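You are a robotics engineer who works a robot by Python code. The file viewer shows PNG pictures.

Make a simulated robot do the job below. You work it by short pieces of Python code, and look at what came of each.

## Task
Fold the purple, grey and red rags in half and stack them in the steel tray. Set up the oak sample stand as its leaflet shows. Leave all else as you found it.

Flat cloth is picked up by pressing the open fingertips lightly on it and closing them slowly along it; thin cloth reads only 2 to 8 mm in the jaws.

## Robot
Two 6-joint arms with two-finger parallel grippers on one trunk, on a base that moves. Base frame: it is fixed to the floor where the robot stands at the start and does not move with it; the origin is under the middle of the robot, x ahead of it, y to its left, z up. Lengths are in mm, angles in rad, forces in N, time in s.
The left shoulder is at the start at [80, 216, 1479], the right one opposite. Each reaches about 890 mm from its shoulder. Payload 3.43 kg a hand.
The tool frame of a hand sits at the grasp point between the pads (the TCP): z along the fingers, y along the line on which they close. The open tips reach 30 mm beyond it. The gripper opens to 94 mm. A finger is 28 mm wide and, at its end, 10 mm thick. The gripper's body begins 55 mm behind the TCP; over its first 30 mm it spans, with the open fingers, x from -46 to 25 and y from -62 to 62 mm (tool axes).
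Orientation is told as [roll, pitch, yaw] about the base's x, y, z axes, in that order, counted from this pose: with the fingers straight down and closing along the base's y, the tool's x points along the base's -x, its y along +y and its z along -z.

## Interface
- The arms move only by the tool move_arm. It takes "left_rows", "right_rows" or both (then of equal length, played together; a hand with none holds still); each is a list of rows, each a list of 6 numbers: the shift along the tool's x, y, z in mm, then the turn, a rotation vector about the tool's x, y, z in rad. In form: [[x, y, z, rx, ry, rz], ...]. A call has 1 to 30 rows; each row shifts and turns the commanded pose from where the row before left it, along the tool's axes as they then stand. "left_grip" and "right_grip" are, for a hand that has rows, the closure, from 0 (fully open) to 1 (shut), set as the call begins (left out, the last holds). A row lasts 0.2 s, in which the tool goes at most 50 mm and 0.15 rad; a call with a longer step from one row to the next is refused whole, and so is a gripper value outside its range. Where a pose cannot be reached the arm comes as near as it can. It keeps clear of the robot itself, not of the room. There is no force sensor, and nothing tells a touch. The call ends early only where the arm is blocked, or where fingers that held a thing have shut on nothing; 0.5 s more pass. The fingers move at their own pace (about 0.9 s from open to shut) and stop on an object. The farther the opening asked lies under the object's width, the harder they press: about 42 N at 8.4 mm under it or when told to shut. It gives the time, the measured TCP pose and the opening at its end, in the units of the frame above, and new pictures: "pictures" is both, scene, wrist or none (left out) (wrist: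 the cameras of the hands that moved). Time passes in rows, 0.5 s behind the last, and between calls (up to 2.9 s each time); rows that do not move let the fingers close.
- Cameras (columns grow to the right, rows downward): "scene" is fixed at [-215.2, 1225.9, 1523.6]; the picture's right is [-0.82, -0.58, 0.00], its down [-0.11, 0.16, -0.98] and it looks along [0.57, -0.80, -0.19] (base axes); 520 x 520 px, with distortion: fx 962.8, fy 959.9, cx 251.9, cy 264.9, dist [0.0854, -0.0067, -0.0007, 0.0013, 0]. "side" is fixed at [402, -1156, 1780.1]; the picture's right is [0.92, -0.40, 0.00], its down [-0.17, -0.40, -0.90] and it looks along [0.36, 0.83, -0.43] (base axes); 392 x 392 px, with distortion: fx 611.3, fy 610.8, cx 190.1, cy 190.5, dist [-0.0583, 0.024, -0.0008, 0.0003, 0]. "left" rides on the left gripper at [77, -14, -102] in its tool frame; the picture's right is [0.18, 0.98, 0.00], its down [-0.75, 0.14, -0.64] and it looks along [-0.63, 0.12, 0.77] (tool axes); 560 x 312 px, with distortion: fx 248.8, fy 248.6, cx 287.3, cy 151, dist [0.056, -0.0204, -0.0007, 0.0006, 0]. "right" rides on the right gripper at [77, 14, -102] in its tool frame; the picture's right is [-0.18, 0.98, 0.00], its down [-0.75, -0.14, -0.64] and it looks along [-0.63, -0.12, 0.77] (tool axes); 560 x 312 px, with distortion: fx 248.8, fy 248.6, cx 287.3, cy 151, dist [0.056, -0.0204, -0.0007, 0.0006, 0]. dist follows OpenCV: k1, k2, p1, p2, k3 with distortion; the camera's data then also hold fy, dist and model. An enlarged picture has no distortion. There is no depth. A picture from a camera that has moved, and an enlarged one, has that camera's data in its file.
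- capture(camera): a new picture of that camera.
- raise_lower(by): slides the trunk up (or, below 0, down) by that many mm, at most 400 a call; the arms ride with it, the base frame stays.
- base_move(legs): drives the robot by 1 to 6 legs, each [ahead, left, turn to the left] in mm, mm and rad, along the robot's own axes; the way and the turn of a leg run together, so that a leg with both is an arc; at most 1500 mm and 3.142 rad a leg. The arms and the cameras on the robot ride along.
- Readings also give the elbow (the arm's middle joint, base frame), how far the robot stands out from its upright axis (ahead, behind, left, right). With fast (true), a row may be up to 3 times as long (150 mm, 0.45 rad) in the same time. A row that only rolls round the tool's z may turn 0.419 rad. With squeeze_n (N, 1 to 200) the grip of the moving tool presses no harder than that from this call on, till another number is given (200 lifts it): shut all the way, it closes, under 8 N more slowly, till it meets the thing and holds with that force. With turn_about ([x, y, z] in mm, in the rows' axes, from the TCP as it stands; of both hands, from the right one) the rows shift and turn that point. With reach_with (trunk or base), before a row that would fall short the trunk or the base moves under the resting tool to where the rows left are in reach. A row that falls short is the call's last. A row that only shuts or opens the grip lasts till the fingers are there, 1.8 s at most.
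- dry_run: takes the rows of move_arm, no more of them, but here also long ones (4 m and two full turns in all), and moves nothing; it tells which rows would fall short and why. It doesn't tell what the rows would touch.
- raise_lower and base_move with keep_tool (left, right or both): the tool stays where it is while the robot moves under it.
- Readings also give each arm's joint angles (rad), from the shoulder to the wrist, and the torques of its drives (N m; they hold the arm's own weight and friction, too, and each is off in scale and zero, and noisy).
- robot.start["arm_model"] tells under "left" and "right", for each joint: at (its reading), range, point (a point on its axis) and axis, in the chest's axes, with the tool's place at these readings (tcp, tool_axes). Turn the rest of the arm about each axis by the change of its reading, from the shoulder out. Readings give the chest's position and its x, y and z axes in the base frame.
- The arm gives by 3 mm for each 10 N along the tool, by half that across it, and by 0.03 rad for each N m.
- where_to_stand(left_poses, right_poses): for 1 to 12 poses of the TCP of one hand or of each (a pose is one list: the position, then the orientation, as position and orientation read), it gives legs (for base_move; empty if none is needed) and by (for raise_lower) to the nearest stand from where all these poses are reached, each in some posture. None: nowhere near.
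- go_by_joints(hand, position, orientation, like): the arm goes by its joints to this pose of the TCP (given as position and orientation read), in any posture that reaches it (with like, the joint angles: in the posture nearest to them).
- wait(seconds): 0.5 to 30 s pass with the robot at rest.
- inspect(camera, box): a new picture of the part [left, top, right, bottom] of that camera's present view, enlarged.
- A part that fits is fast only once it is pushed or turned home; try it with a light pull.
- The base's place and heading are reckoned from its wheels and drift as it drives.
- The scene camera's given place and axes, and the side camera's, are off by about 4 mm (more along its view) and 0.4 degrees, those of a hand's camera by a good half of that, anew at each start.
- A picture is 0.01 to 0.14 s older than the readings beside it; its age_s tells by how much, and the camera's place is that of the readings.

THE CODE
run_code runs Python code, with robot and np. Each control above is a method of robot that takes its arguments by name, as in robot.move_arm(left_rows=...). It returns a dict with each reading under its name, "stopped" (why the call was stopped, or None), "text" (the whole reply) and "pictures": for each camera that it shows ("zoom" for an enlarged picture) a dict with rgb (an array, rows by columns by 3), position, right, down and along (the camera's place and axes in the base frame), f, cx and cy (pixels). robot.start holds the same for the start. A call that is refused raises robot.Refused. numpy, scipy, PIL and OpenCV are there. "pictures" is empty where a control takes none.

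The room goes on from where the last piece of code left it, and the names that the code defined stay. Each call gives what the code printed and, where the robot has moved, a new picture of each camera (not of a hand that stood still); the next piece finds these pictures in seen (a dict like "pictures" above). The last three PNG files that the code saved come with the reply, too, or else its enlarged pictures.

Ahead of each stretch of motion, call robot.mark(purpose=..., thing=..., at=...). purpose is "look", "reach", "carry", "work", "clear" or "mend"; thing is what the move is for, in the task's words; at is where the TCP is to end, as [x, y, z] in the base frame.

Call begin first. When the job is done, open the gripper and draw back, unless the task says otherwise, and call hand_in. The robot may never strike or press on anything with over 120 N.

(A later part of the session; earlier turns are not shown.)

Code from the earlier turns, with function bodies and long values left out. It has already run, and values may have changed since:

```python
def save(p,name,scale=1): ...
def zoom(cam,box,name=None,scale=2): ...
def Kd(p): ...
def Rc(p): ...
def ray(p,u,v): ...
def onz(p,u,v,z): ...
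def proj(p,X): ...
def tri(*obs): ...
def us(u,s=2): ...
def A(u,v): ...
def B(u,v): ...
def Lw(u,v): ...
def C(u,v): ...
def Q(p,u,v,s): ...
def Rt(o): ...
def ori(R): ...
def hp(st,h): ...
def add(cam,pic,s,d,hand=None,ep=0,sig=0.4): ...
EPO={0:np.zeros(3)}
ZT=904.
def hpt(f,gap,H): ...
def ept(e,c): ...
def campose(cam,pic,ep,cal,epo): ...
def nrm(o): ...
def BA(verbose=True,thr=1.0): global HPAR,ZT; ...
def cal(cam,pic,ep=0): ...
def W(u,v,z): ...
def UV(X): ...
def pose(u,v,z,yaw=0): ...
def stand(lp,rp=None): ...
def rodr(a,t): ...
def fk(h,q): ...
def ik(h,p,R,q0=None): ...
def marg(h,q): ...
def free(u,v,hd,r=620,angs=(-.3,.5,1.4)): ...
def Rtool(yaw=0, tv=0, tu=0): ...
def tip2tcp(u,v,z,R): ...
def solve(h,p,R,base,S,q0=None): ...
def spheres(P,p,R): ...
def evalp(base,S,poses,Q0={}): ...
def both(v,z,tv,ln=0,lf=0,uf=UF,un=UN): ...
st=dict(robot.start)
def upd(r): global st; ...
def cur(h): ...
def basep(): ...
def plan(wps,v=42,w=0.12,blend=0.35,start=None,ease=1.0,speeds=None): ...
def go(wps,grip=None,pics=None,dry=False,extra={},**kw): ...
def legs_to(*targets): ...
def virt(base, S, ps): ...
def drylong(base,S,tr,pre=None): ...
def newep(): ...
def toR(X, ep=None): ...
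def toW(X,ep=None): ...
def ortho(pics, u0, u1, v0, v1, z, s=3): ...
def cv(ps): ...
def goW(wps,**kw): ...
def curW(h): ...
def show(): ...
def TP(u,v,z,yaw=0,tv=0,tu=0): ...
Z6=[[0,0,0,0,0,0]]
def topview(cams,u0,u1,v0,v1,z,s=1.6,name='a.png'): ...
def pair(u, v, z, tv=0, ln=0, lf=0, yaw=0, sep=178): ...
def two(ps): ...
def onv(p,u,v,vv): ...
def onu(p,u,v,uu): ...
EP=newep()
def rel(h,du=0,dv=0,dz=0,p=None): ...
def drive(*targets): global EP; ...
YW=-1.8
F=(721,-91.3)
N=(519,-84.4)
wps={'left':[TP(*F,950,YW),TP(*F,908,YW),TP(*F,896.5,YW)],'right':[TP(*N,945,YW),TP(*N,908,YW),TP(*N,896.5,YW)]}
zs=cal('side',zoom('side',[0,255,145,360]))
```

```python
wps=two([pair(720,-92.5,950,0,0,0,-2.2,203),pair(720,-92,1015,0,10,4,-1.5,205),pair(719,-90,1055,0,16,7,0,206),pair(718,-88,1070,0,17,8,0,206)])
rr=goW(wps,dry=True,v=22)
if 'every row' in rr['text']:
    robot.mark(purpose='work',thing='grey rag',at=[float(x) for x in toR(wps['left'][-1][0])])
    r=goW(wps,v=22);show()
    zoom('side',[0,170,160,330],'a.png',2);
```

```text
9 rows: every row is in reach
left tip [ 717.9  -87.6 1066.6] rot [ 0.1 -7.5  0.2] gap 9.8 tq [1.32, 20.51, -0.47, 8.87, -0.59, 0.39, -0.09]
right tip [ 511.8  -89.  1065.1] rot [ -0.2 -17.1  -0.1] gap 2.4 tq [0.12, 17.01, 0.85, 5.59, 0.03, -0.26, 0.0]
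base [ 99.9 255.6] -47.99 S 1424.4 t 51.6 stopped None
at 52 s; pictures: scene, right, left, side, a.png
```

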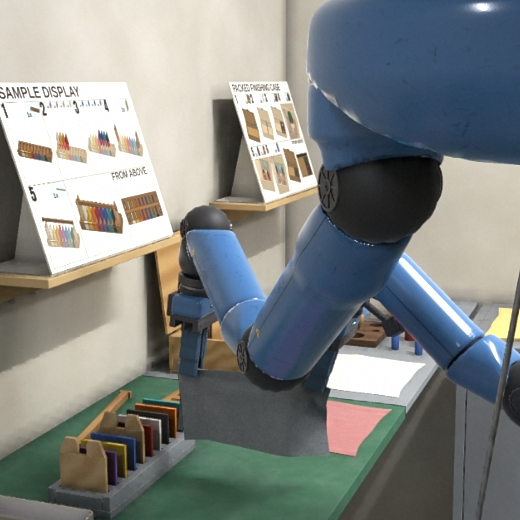

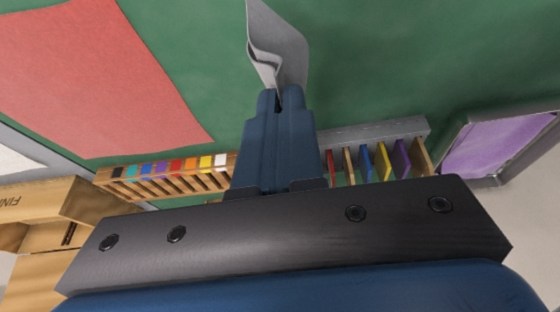

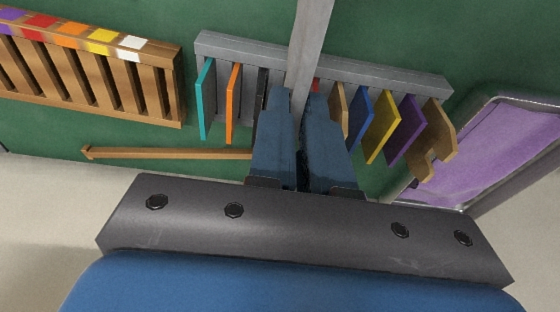

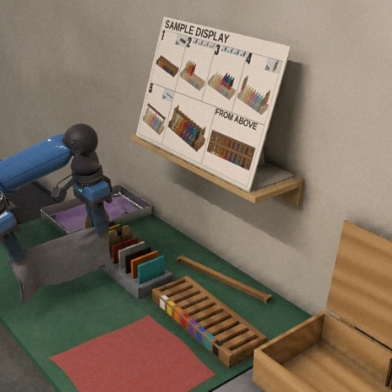

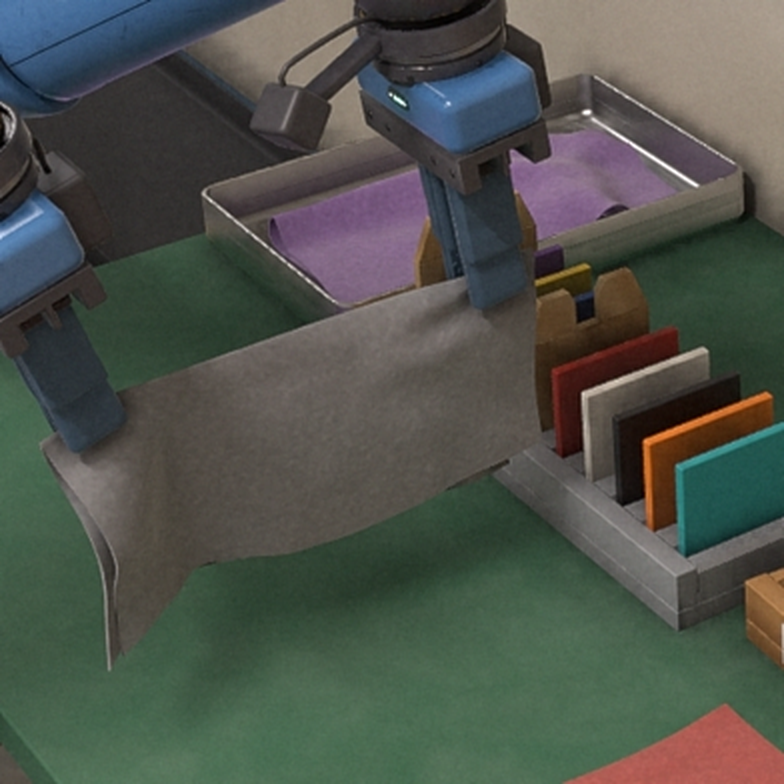

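```python
robot.mark(purpose='carry',thing='grey rag',at=[float(x) for x in toR(TP(1001,299,918,0,22,-10)[0])])
r=drive((103,500,np.radians(-48.5)),(281,517,np.radians(-48.5)))
HL6=hp(st,'left');HR6=hp(st,'right');R6=seen['right'] if False else robot.capture(camera='right')['pictures']['right']
Zs=zoom('side',[15,125,140,250],'a.png',2.5);save(R6,'b.png',2)
Zc=zoom('scene',[40,330,200,490],'c.png',2)
```

```text
left tip [ 897.6  175.9 1064.8] rot [ 0.2 -7.6 -0.4] gap 9.8 tq [1.16, 20.31, -0.47, 9.05, -0.57, 0.44, -0.08]
right tip [ 691.1  177.1 1064.6] rot [ -0.2 -17.   -0.7] gap 2.4 tq [0.36, 16.82, 0.8, 5.72, -0.08, -0.34, -0.04]
base [283.1 529.5] -48.39 S 1424.4 t 56.0 stopped None
at 57 s; pictures: scene, right, left, side, a.png, b.png, c.png
```

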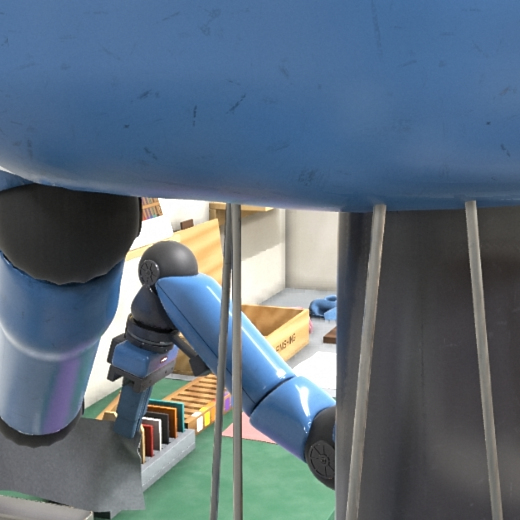

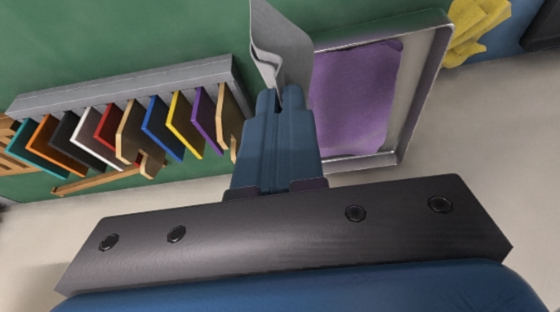

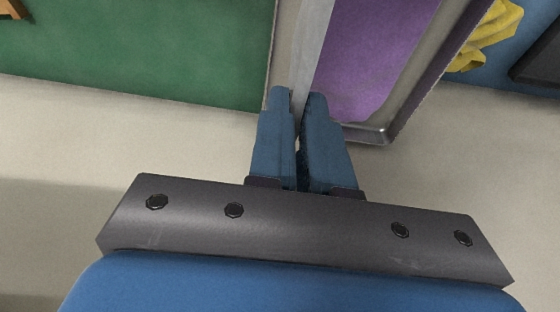

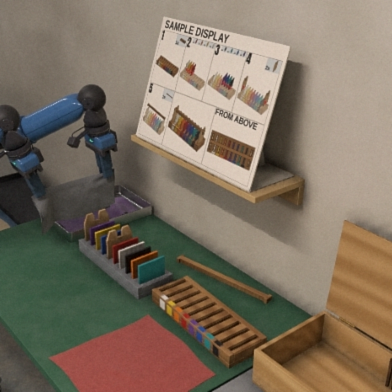

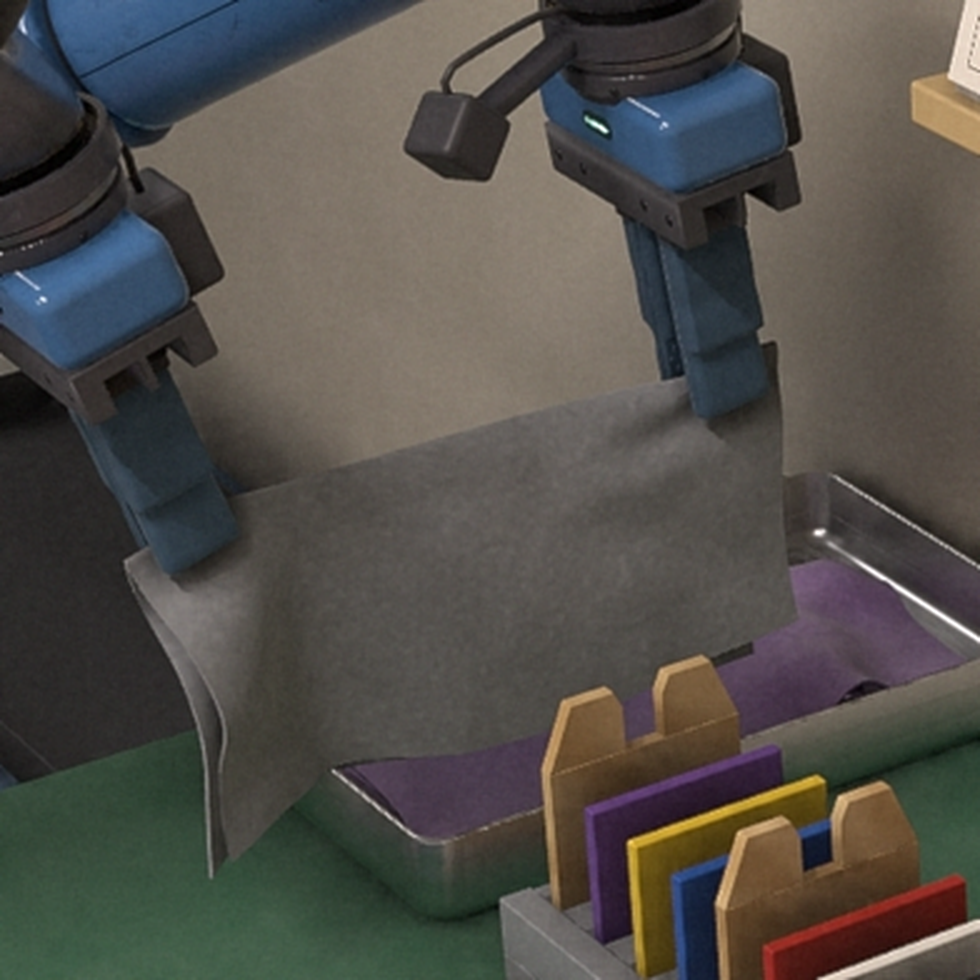

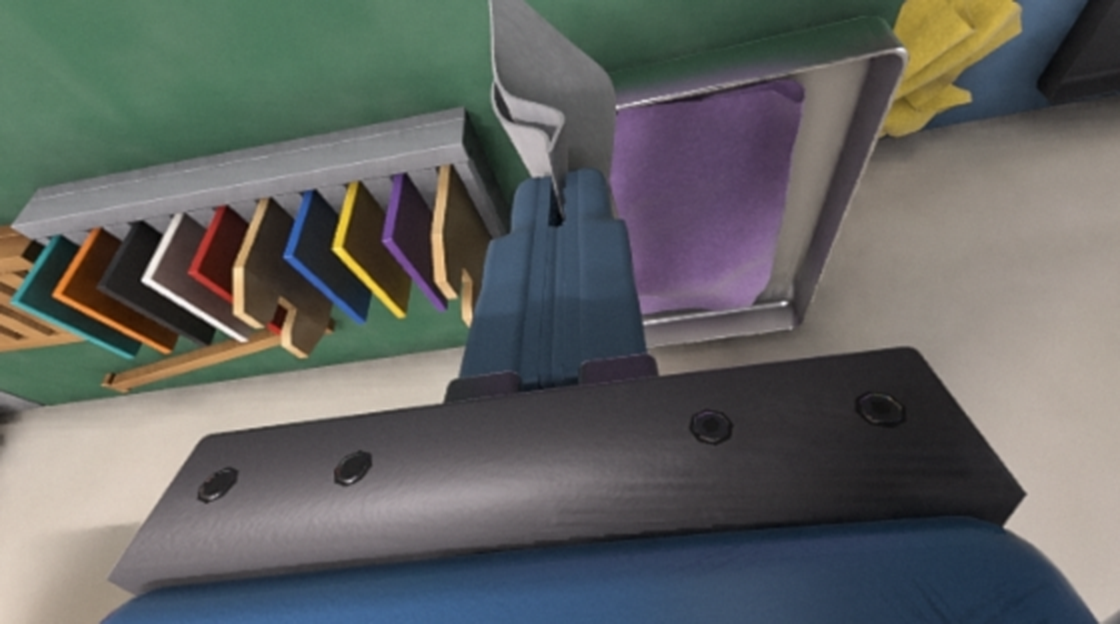

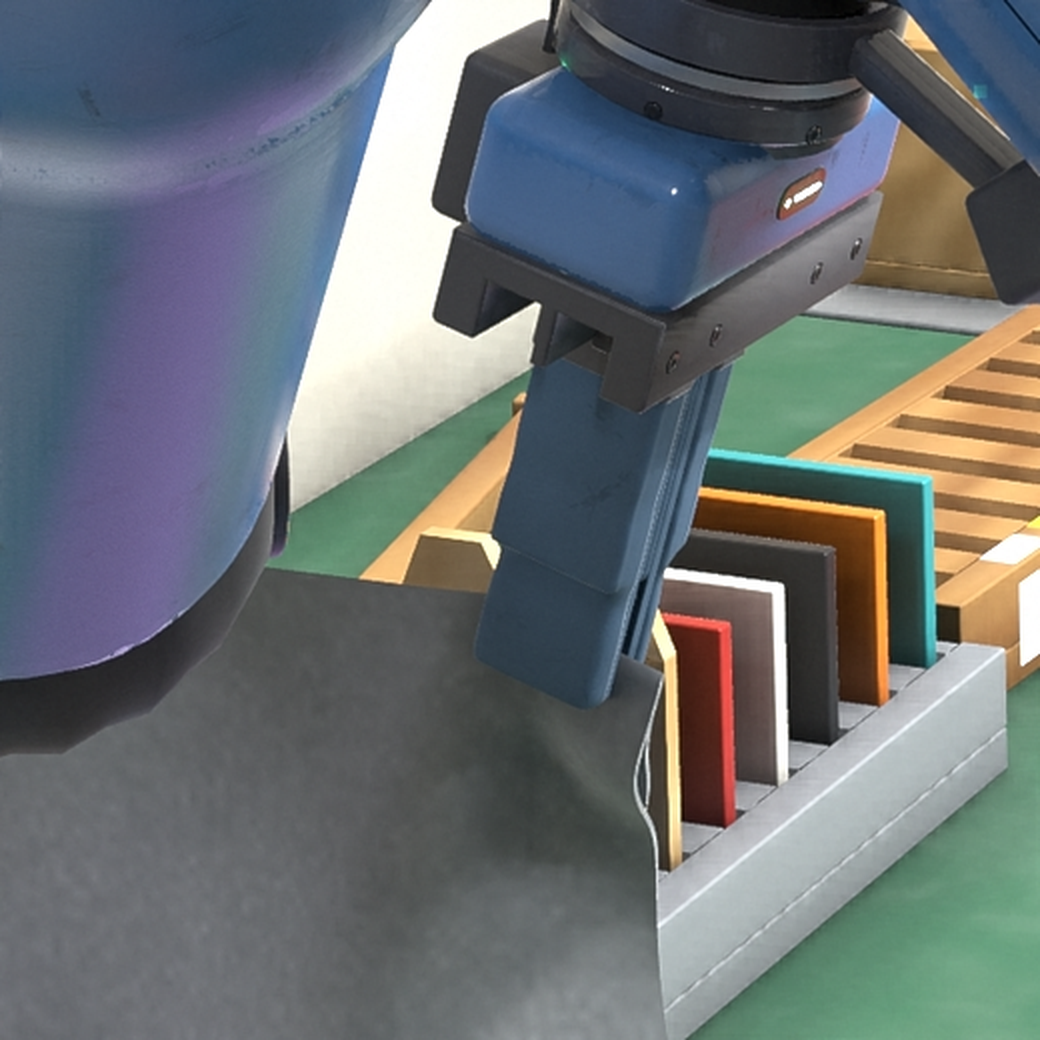

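```python
add('side',Zs,2.5,{'b+1':(561,157),'b+2':(584,170),'b-2':(644,206),'b-1':(669,221)},HL6,ep=EP,sig=.8)
add('scene',Zc,2,{'b+1':(673,361),'b+2':(716,335),'b-2':(816,272),'b-1':(857,248)},HR6,ep=EP,sig=.5)
add('right',R6,2,dict(W_kNL=(463,144),W_kNR=(12,226)),ep=EP,sig=.8)
BA(thr=1.5);show();b=basep();TBt=tuple(UV(toW(W(b[0],b[1],0)))[:2])+(b[2]+EPO[EP][2],);print(TBt)
print(evalp(TBt,1424,[pair(999,136,1064,0,5,10,sep=207)]))
print(evalp(TBt,1390,[pair(999,136,1030,0,5,10,sep=207),pair(999,262,952,17,6,10,sep=207),pair(999,299,919,22,7,10,sep=207)]))
wps=two([pair(945,160,1068,0,9,9,sep=206.5),pair(999,137,1064,0,5,10,sep=207)])
rr=goW(wps,dry=True,v=25)
```

```text
rms 0.2667856380617531 ZT 900.4914579350117 H [ 23.9  39.2  21.5 -63.9   7.5  17.1 -48.7  13.3]
sd ZT 0.4910855785798582
scene [ 0.2  2.  -2.4] [0.11, -0.36, 0.23]
side [-0.4  2.1 -2.2] [-0.05, 0.17, -0.04]
left [-3.5  0.1  0.5] [-0.06, -0.13, -0.23]
right [0.3 0.6 6. ] [0.03, 0.32, 0.05]
ep 1 [ 0.7 -3.2] -0.2625832083985058
ep 2 [-1.5 -4.7] -0.29420199218718135
ep 3 [-3.5 -4.3] -0.004376027212977778
ep 4 [-5.2 -6.9] 0.15625018254961134
   left W_wBL 3 [1.5 0.5]
   left W_wTR 3 [-1.6  0.7]
left tip [ 896.3  175.4 1064.8] rot [ 0.2 -7.6 -0.3] gap 9.8 tq [1.16, 20.31, -0.47, 9.05, -0.57, 0.44, -0.08]
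right tip [ 689.9  176.1 1064.6] rot [ -0.2 -17.   -0.5] gap 2.4 tq [0.36, 16.82, 0.8, 5.72, -0.08, -0.34, -0.04]
base [283.1 529.5] -48.39 S 1424.4 t 56.0 stopped None
(np.float64(276.35612598808393), np.float64(524.0729259770773), np.float64(-0.8418456979104086))
[[49.7  2.8 36.9 27.7 13.1  0. ]]
[[ 49.7   2.8  36.9  27.7  13.1   0. ]
 [ 29.2  93.8  43.9  24.2  21.2   0. ]
 [ 15.9 101.8  29.7  28.9  26.9   0. ]]
6 rows: every row is in reach
at 57 s; pictures: scene, side
```

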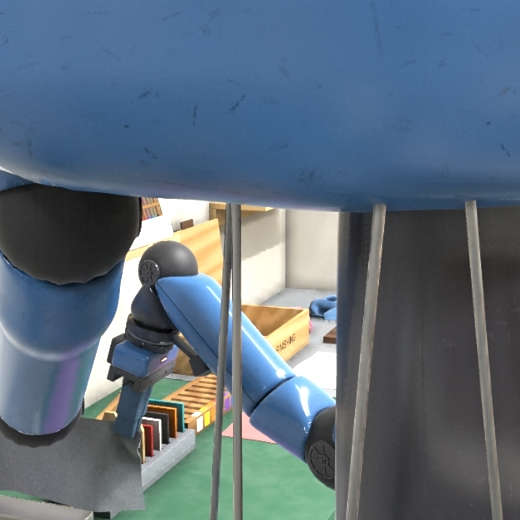

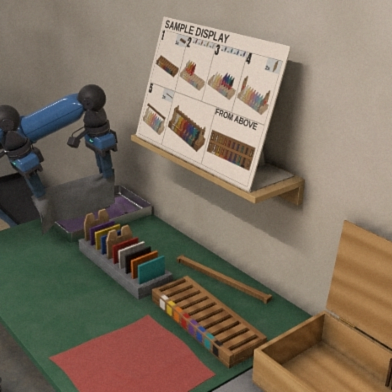

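```python
wps=two([pair(945,160,1068,0,9,10,sep=206.5),pair(999,138,1064,0,4,12,sep=207)])
r=goW(wps,v=25);show()
topview(['left','right'],740,1050,90,360,950,2.0,'b.png')
Zs=zoom('side',[45,135,165,255],'a.png',2.5)
```

```text
left tip [ 996.8  137.  1065. ] rot [ -0.1 -12.   -0.1] gap 9.8 tq [0.57, 23.07, -0.42, 10.12, -0.48, 0.28, -0.07]
right tip [ 789.7  137.6 1065.1] rot [ 0.  -3.9  0. ] gap 2.4 tq [-0.25, 23.28, 0.8, 6.44, -0.02, -0.41, 0.02]
base [282.8 529.5] -48.39 S 1424.4 t 59.1 stopped None
at 59 s; pictures: scene, right, left, side, b.png, a.png
```

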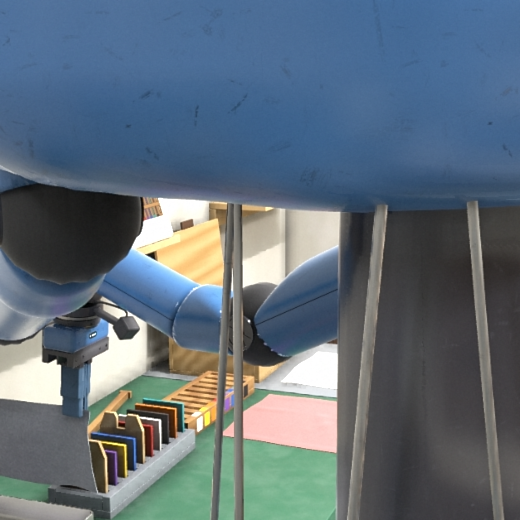

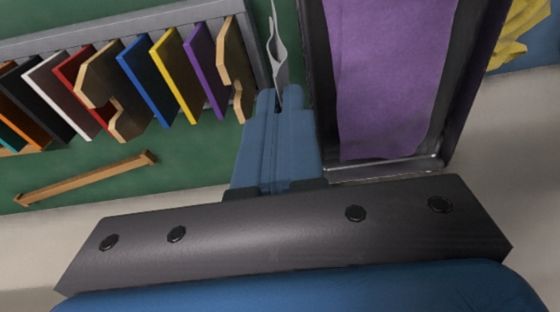

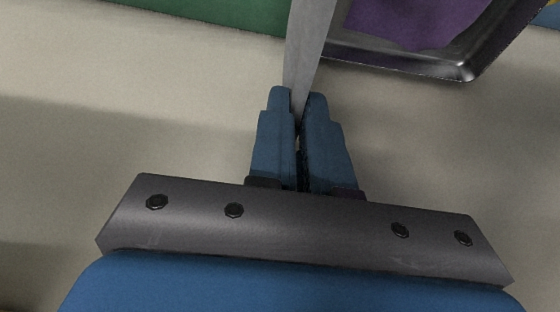

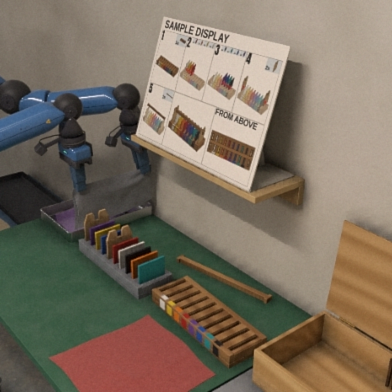

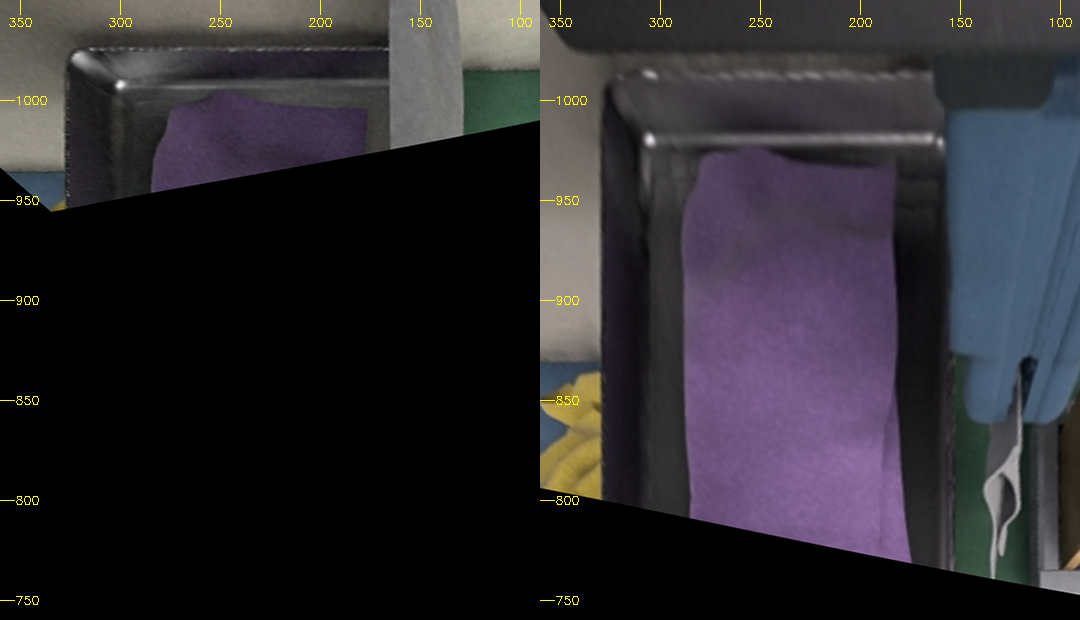

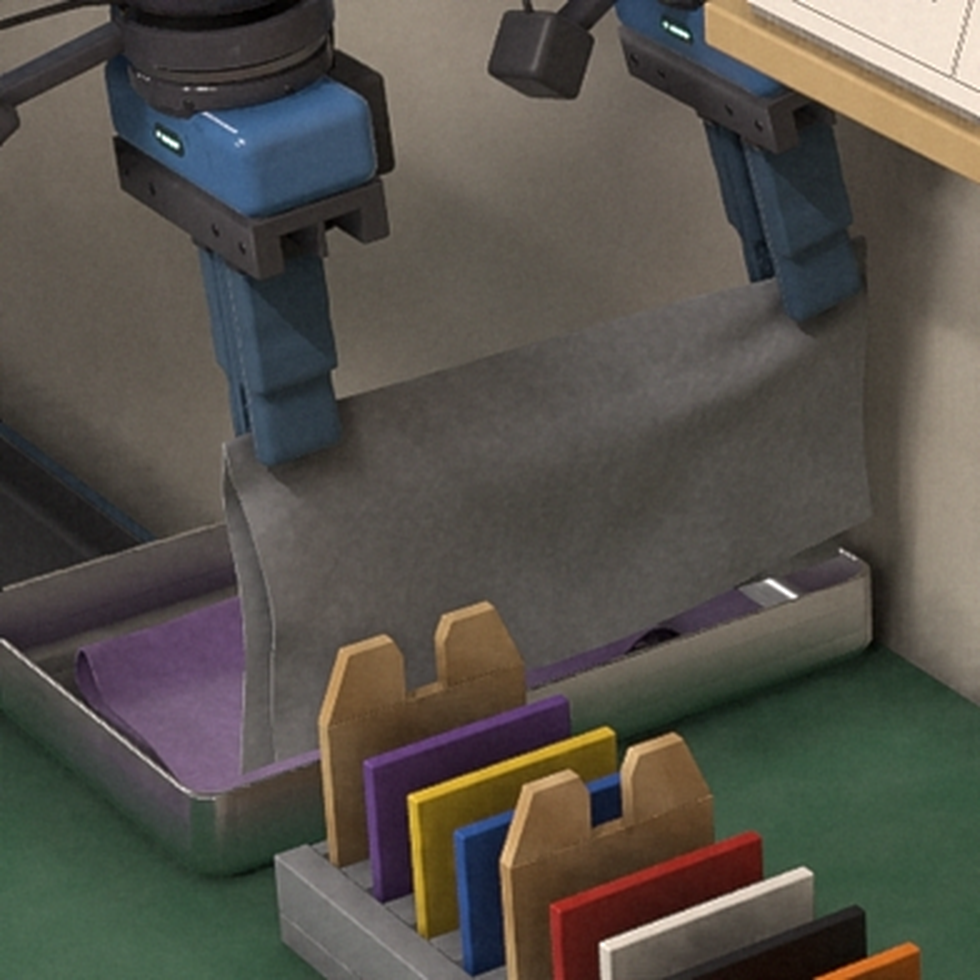

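```python
cz=cal('side',Zs)
for q in[(872,520),(838,545),(865,238),(225,445),(243,772),(275,760)]: print(UV(onv(*Q(cz,*q,2.5),137)))
upd(robot.raise_lower(by=-35));show()
wps=two([pair(997,200,988,8,4,10,sep=207),pair(997,240,964,14,5,9,sep=207),pair(997,266,950,18,5,9,sep=207),pair(997,286,935,21,6,9,sep=207),pair(997,298,920,22,6,9,sep=207)])
rr=goW(wps,dry=True,v=18)
Zs=zoom('side',[45,135,165,255],'a.png',2.5)
```

```text
[1024.2  137.   965.5]
[1008.9  137.   959.9]
[1024.6  137.  1078.1]
[ 767.7  137.  1071.3]
[763.5 137.  949.3]
[775.7 137.  949.8]
left tip [ 996.7  137.4 1030.7] rot [ -0.1 -12.   -0.1] gap 9.8 tq [0.67, 22.92, -0.46, 9.55, -0.5, 0.41, -0.05]
right tip [ 789.7  138.4 1030.8] rot [-0.1 -4.1  0. ] gap 2.4 tq [0.0, 23.02, 1.08, 5.99, -0.03, -0.23, -0.03]
base [282.8 529.5] -48.39 S 1390.2 t 60.2 stopped None
13 rows: every row is in reach
at 61 s; pictures: scene, right, left, side, a.png
```

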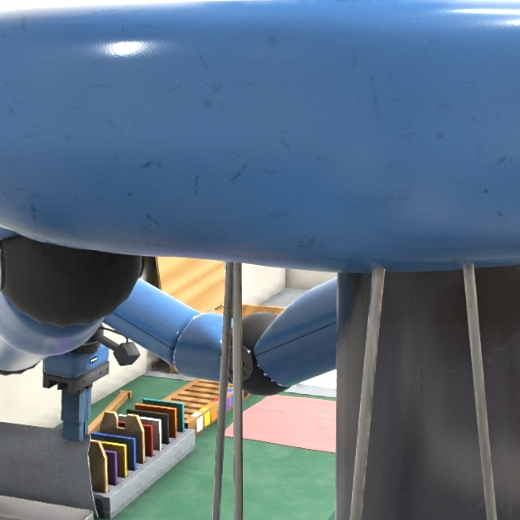

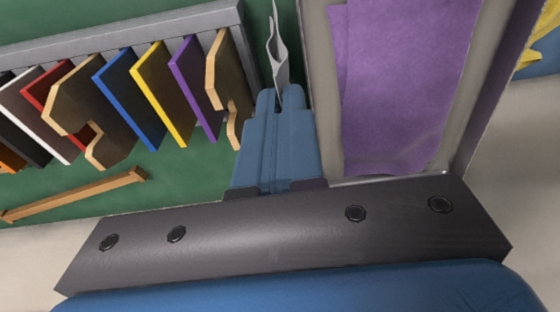

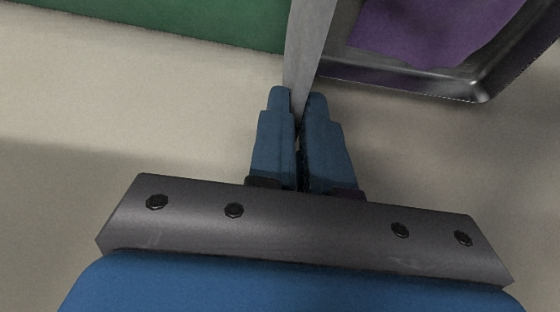

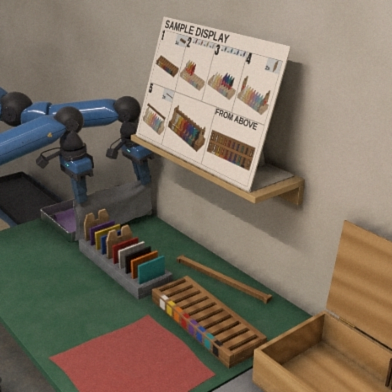

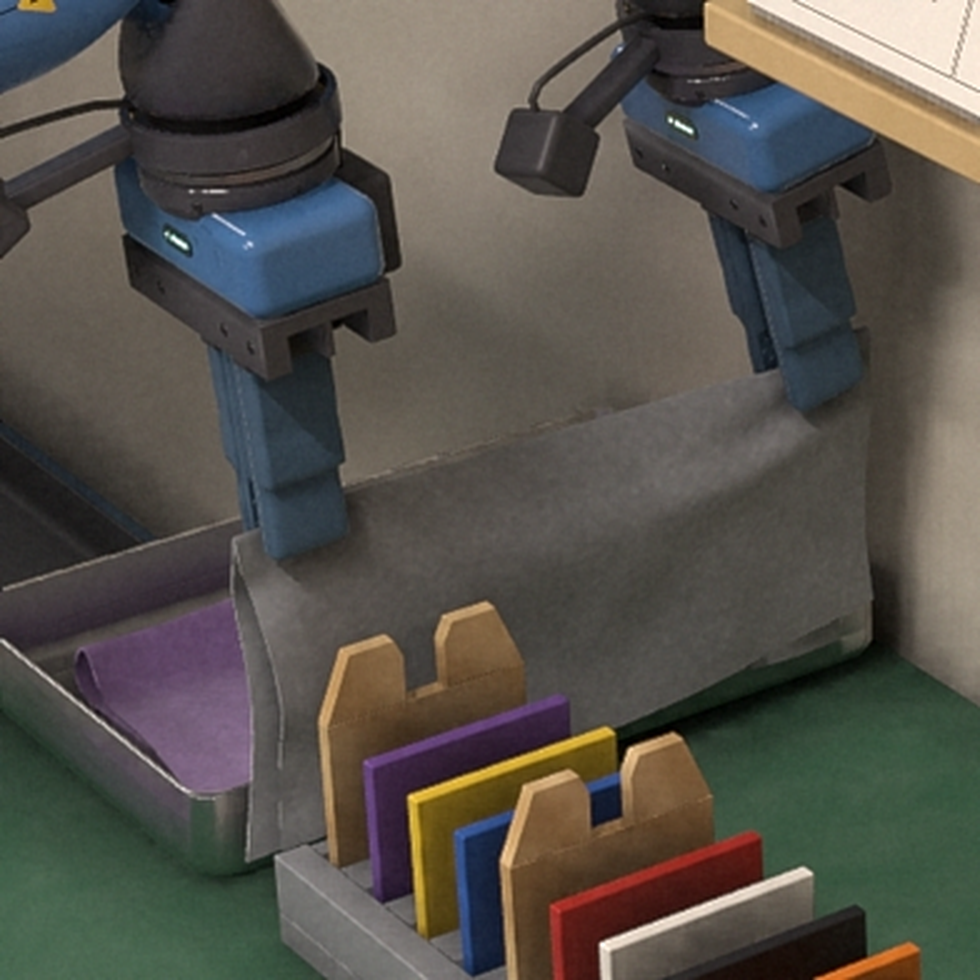

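```python
wps=two([pair(998,147,1014,1,4,12,sep=207),pair(998,200,986,8,4,10,sep=207),pair(998,240,964,14,5,9,sep=207),pair(998,266,950,18,5,9,sep=207),pair(998,286,936,21,6,9,sep=207),pair(998,299,921,22,6,9,sep=207)])
rr=goW(wps,dry=True,v=18)
if 'every row' in rr['text']:
    robot.mark(purpose='carry',thing='grey rag',at=[float(x) for x in toR(wps['left'][-1][0])])
    r=goW(wps,v=18);show()
    Zs=zoom('side',[35,160,160,260],'a.png',2.5)
    topview(['left','right'],740,1050,130,360,909,2.4,'b.png')
```

```text
13 rows: every row is in reach
left tip [998.2 299.4 921.1] rot [-22.   -8.5   3.5] gap 9.8 tq [0.61, 17.47, -0.48, 9.87, -0.07, 0.56, -0.03]
right tip [790.9 298.9 920.1] rot [-21.9  -5.4   2.4] gap 2.4 tq [0.08, 20.8, 1.03, 6.14, -0.3, -0.45, -0.11]
base [282.8 529.5] -48.51 S 1390.2 t 63.7 stopped None
at 64 s; pictures: scene, right, left, side, a.png, b.png
```

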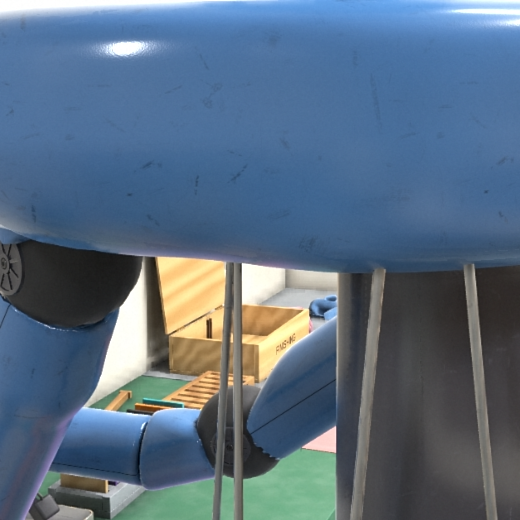

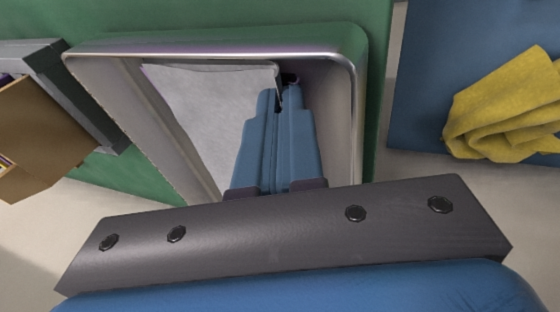

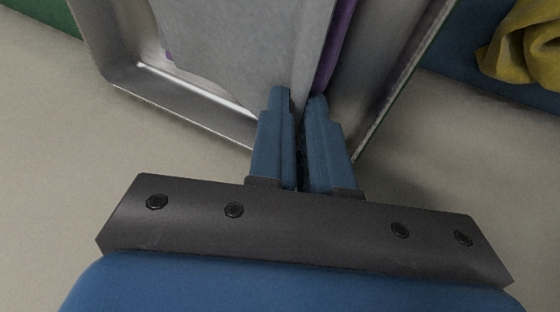

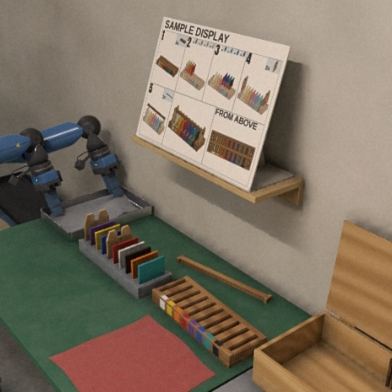

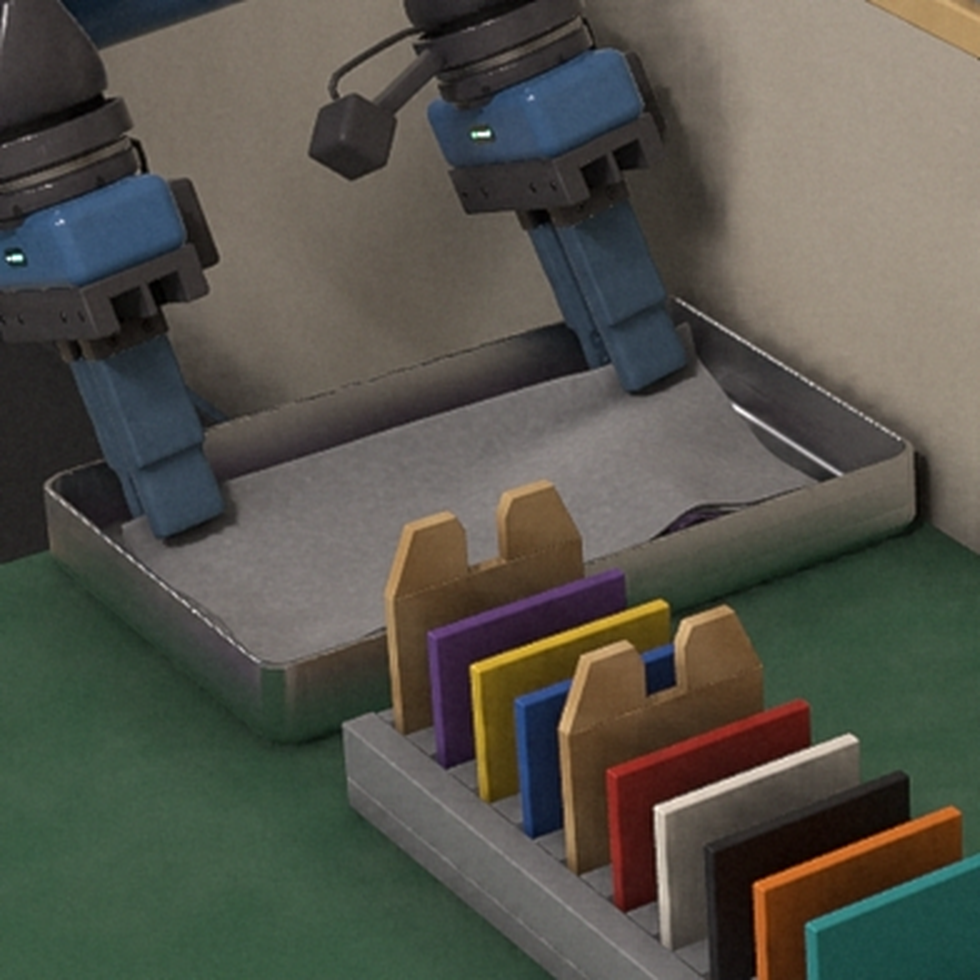

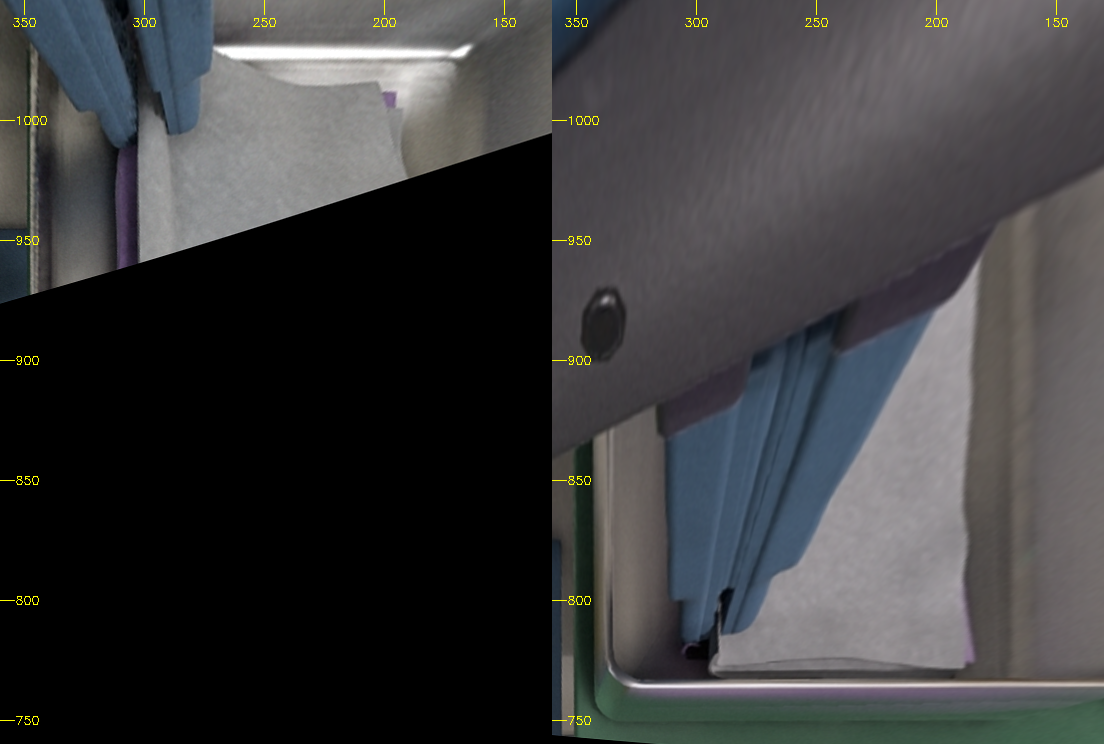

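```python
wps={'left':[TP(997,311,948,0,20,-9),TP(960,280,985,0,8,-9),TP(885,190,1002,0,0,-6)],'right':[TP(791,311,948,0,18,-9),TP(755,280,980,0,6,-9),TP(695,185,985,0,0,-2)]}
rr=goW(wps,dry=True,speeds=[12,30,40])
if 'every row' in rr['text']:
    robot.mark(purpose='clear',thing='grey rag',at=[float(x) for x in toR(wps['left'][-1][0])])
    upd(robot.move_arm(left_rows=Z6,right_rows=Z6,left_grip=1-22/94,right_grip=1-20/94))
    r=goW(wps,speeds=[12,30,40]);show()
    zoom('side',[35,160,160,260],'a.png',2.5)
    topview(['left','right'],740,1050,130,360,909,2.4,'b.png')
```

```text
9 rows: every row is in reach
left tip [ 885.1  190.4 1002.6] rot [ 0.1 -6.1  0. ] gap 21.8 tq [0.24, 18.23, -0.51, 9.27, -0.04, 0.12, -0.11]
right tip [694.8 185.7 985.2] rot [-0.  -2.2 -0.2] gap 20.4 tq [-0.71, 19.87, 0.96, 5.99, -0.04, 0.0, -0.02]
base [282.8 529.6] -48.39 S 1390.2 t 67.0 stopped None
at 67 s; pictures: scene, right, left, side, a.png, b.png
```

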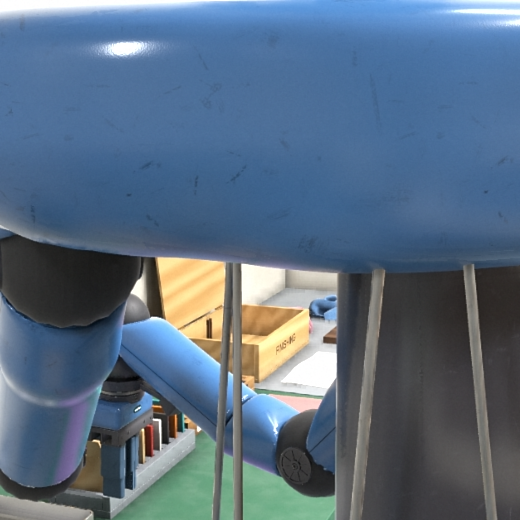

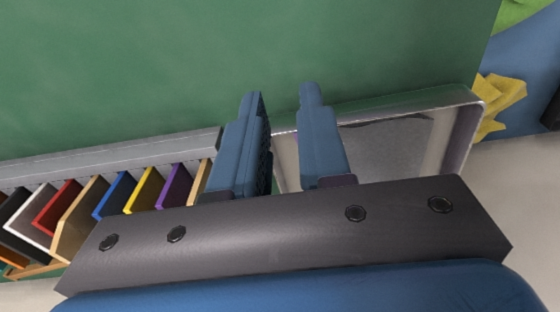

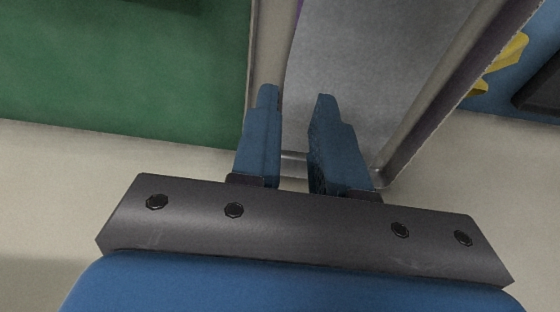

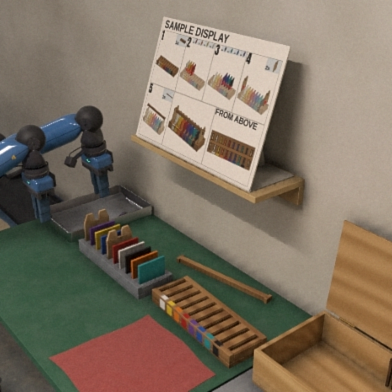

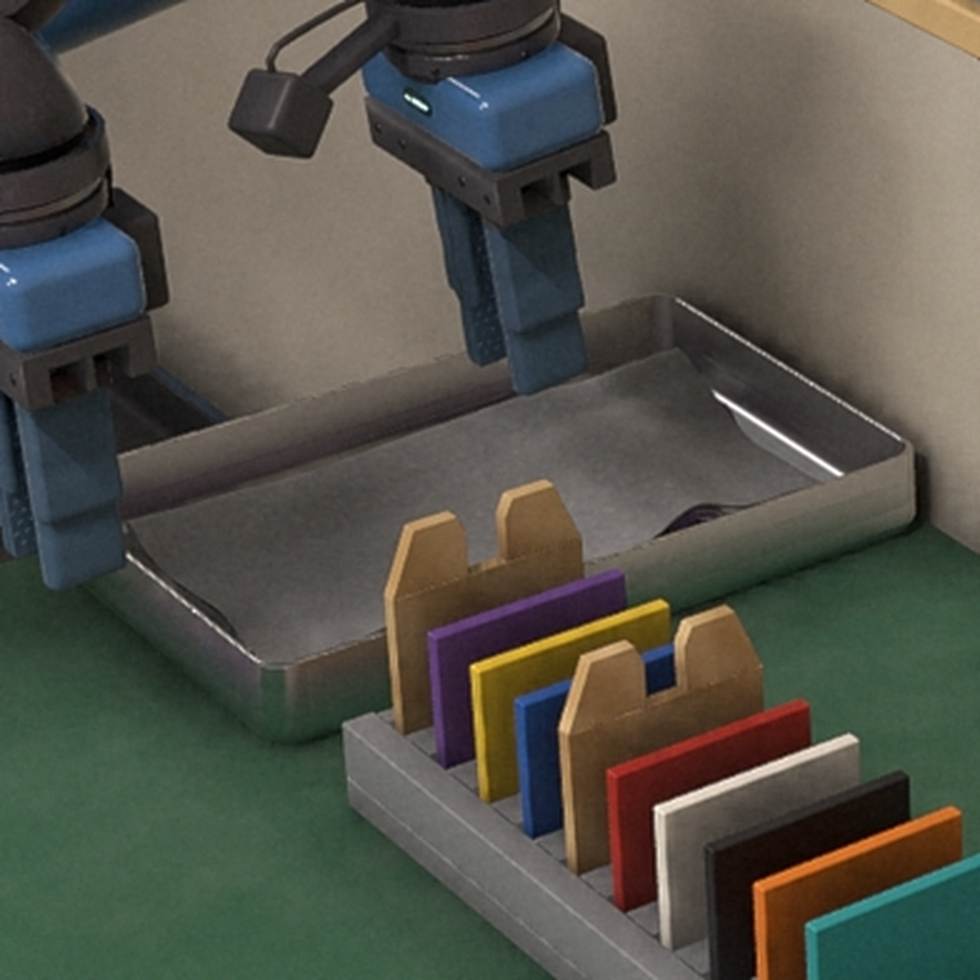

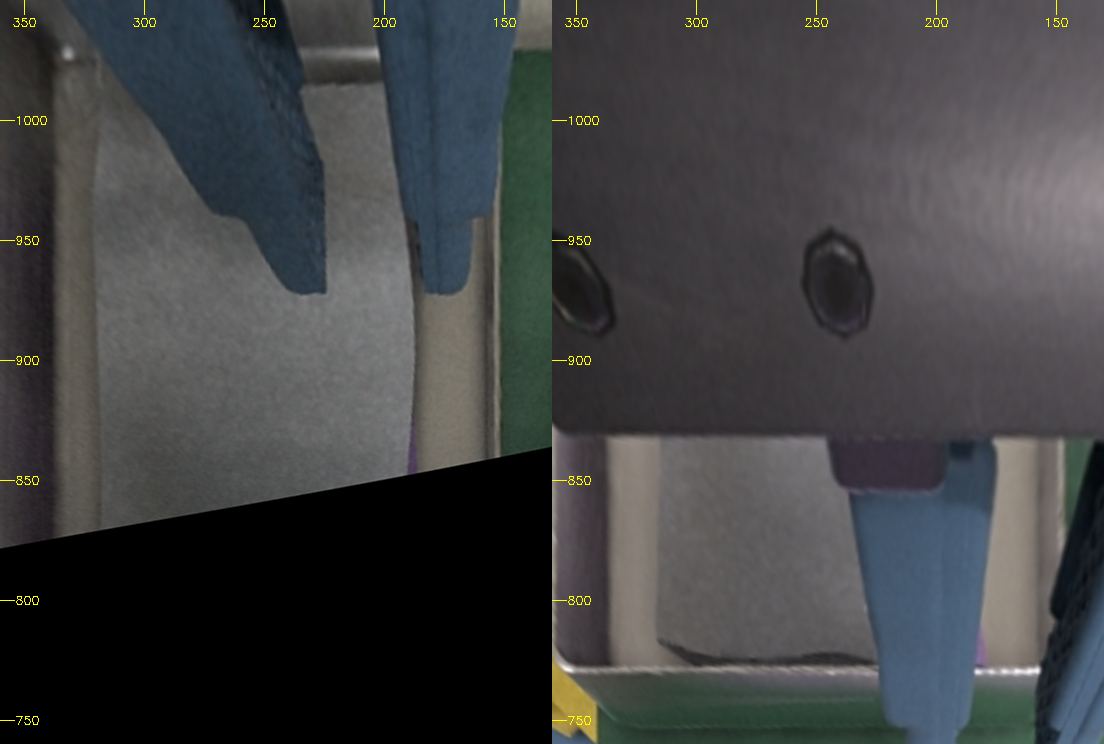

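```python
robot.mark(purpose='reach',thing='red rag',at=[float(x) for x in toR(W(721,-375,927))])
upd(robot.raise_lower(by=35))
r=drive((98,-30,np.radians(-48.3)))
HL7=hp(st,'left');HR7=hp(st,'right')
R7=robot.capture(camera='right')['pictures']['right'];L7=robot.capture(camera='left')['pictures']['left']
save(L7,'a.png',2);save(R7,'b.png',2)
Zc=zoom('scene',[215,290,405,420],'c.png',2)
```

```text
left tip [ 694.  -379.2 1037.3] rot [ 0.1 -6.2 -0.6] gap 21.8 tq [-0.19, 19.19, -0.47, 8.71, -0.19, 0.02, -0.07]
right tip [ 503.5 -381.9 1019.9] rot [ 0.  -2.2 -0.9] gap 20.4 tq [-0.3, 19.13, 1.1, 5.96, 0.12, -0.01, -0.08]
base [ 96.4 -33.7] -49.31 S 1424.8 t 72.2 stopped None
at 72 s; pictures: scene, right, left, side, a.png, b.png, c.png
```

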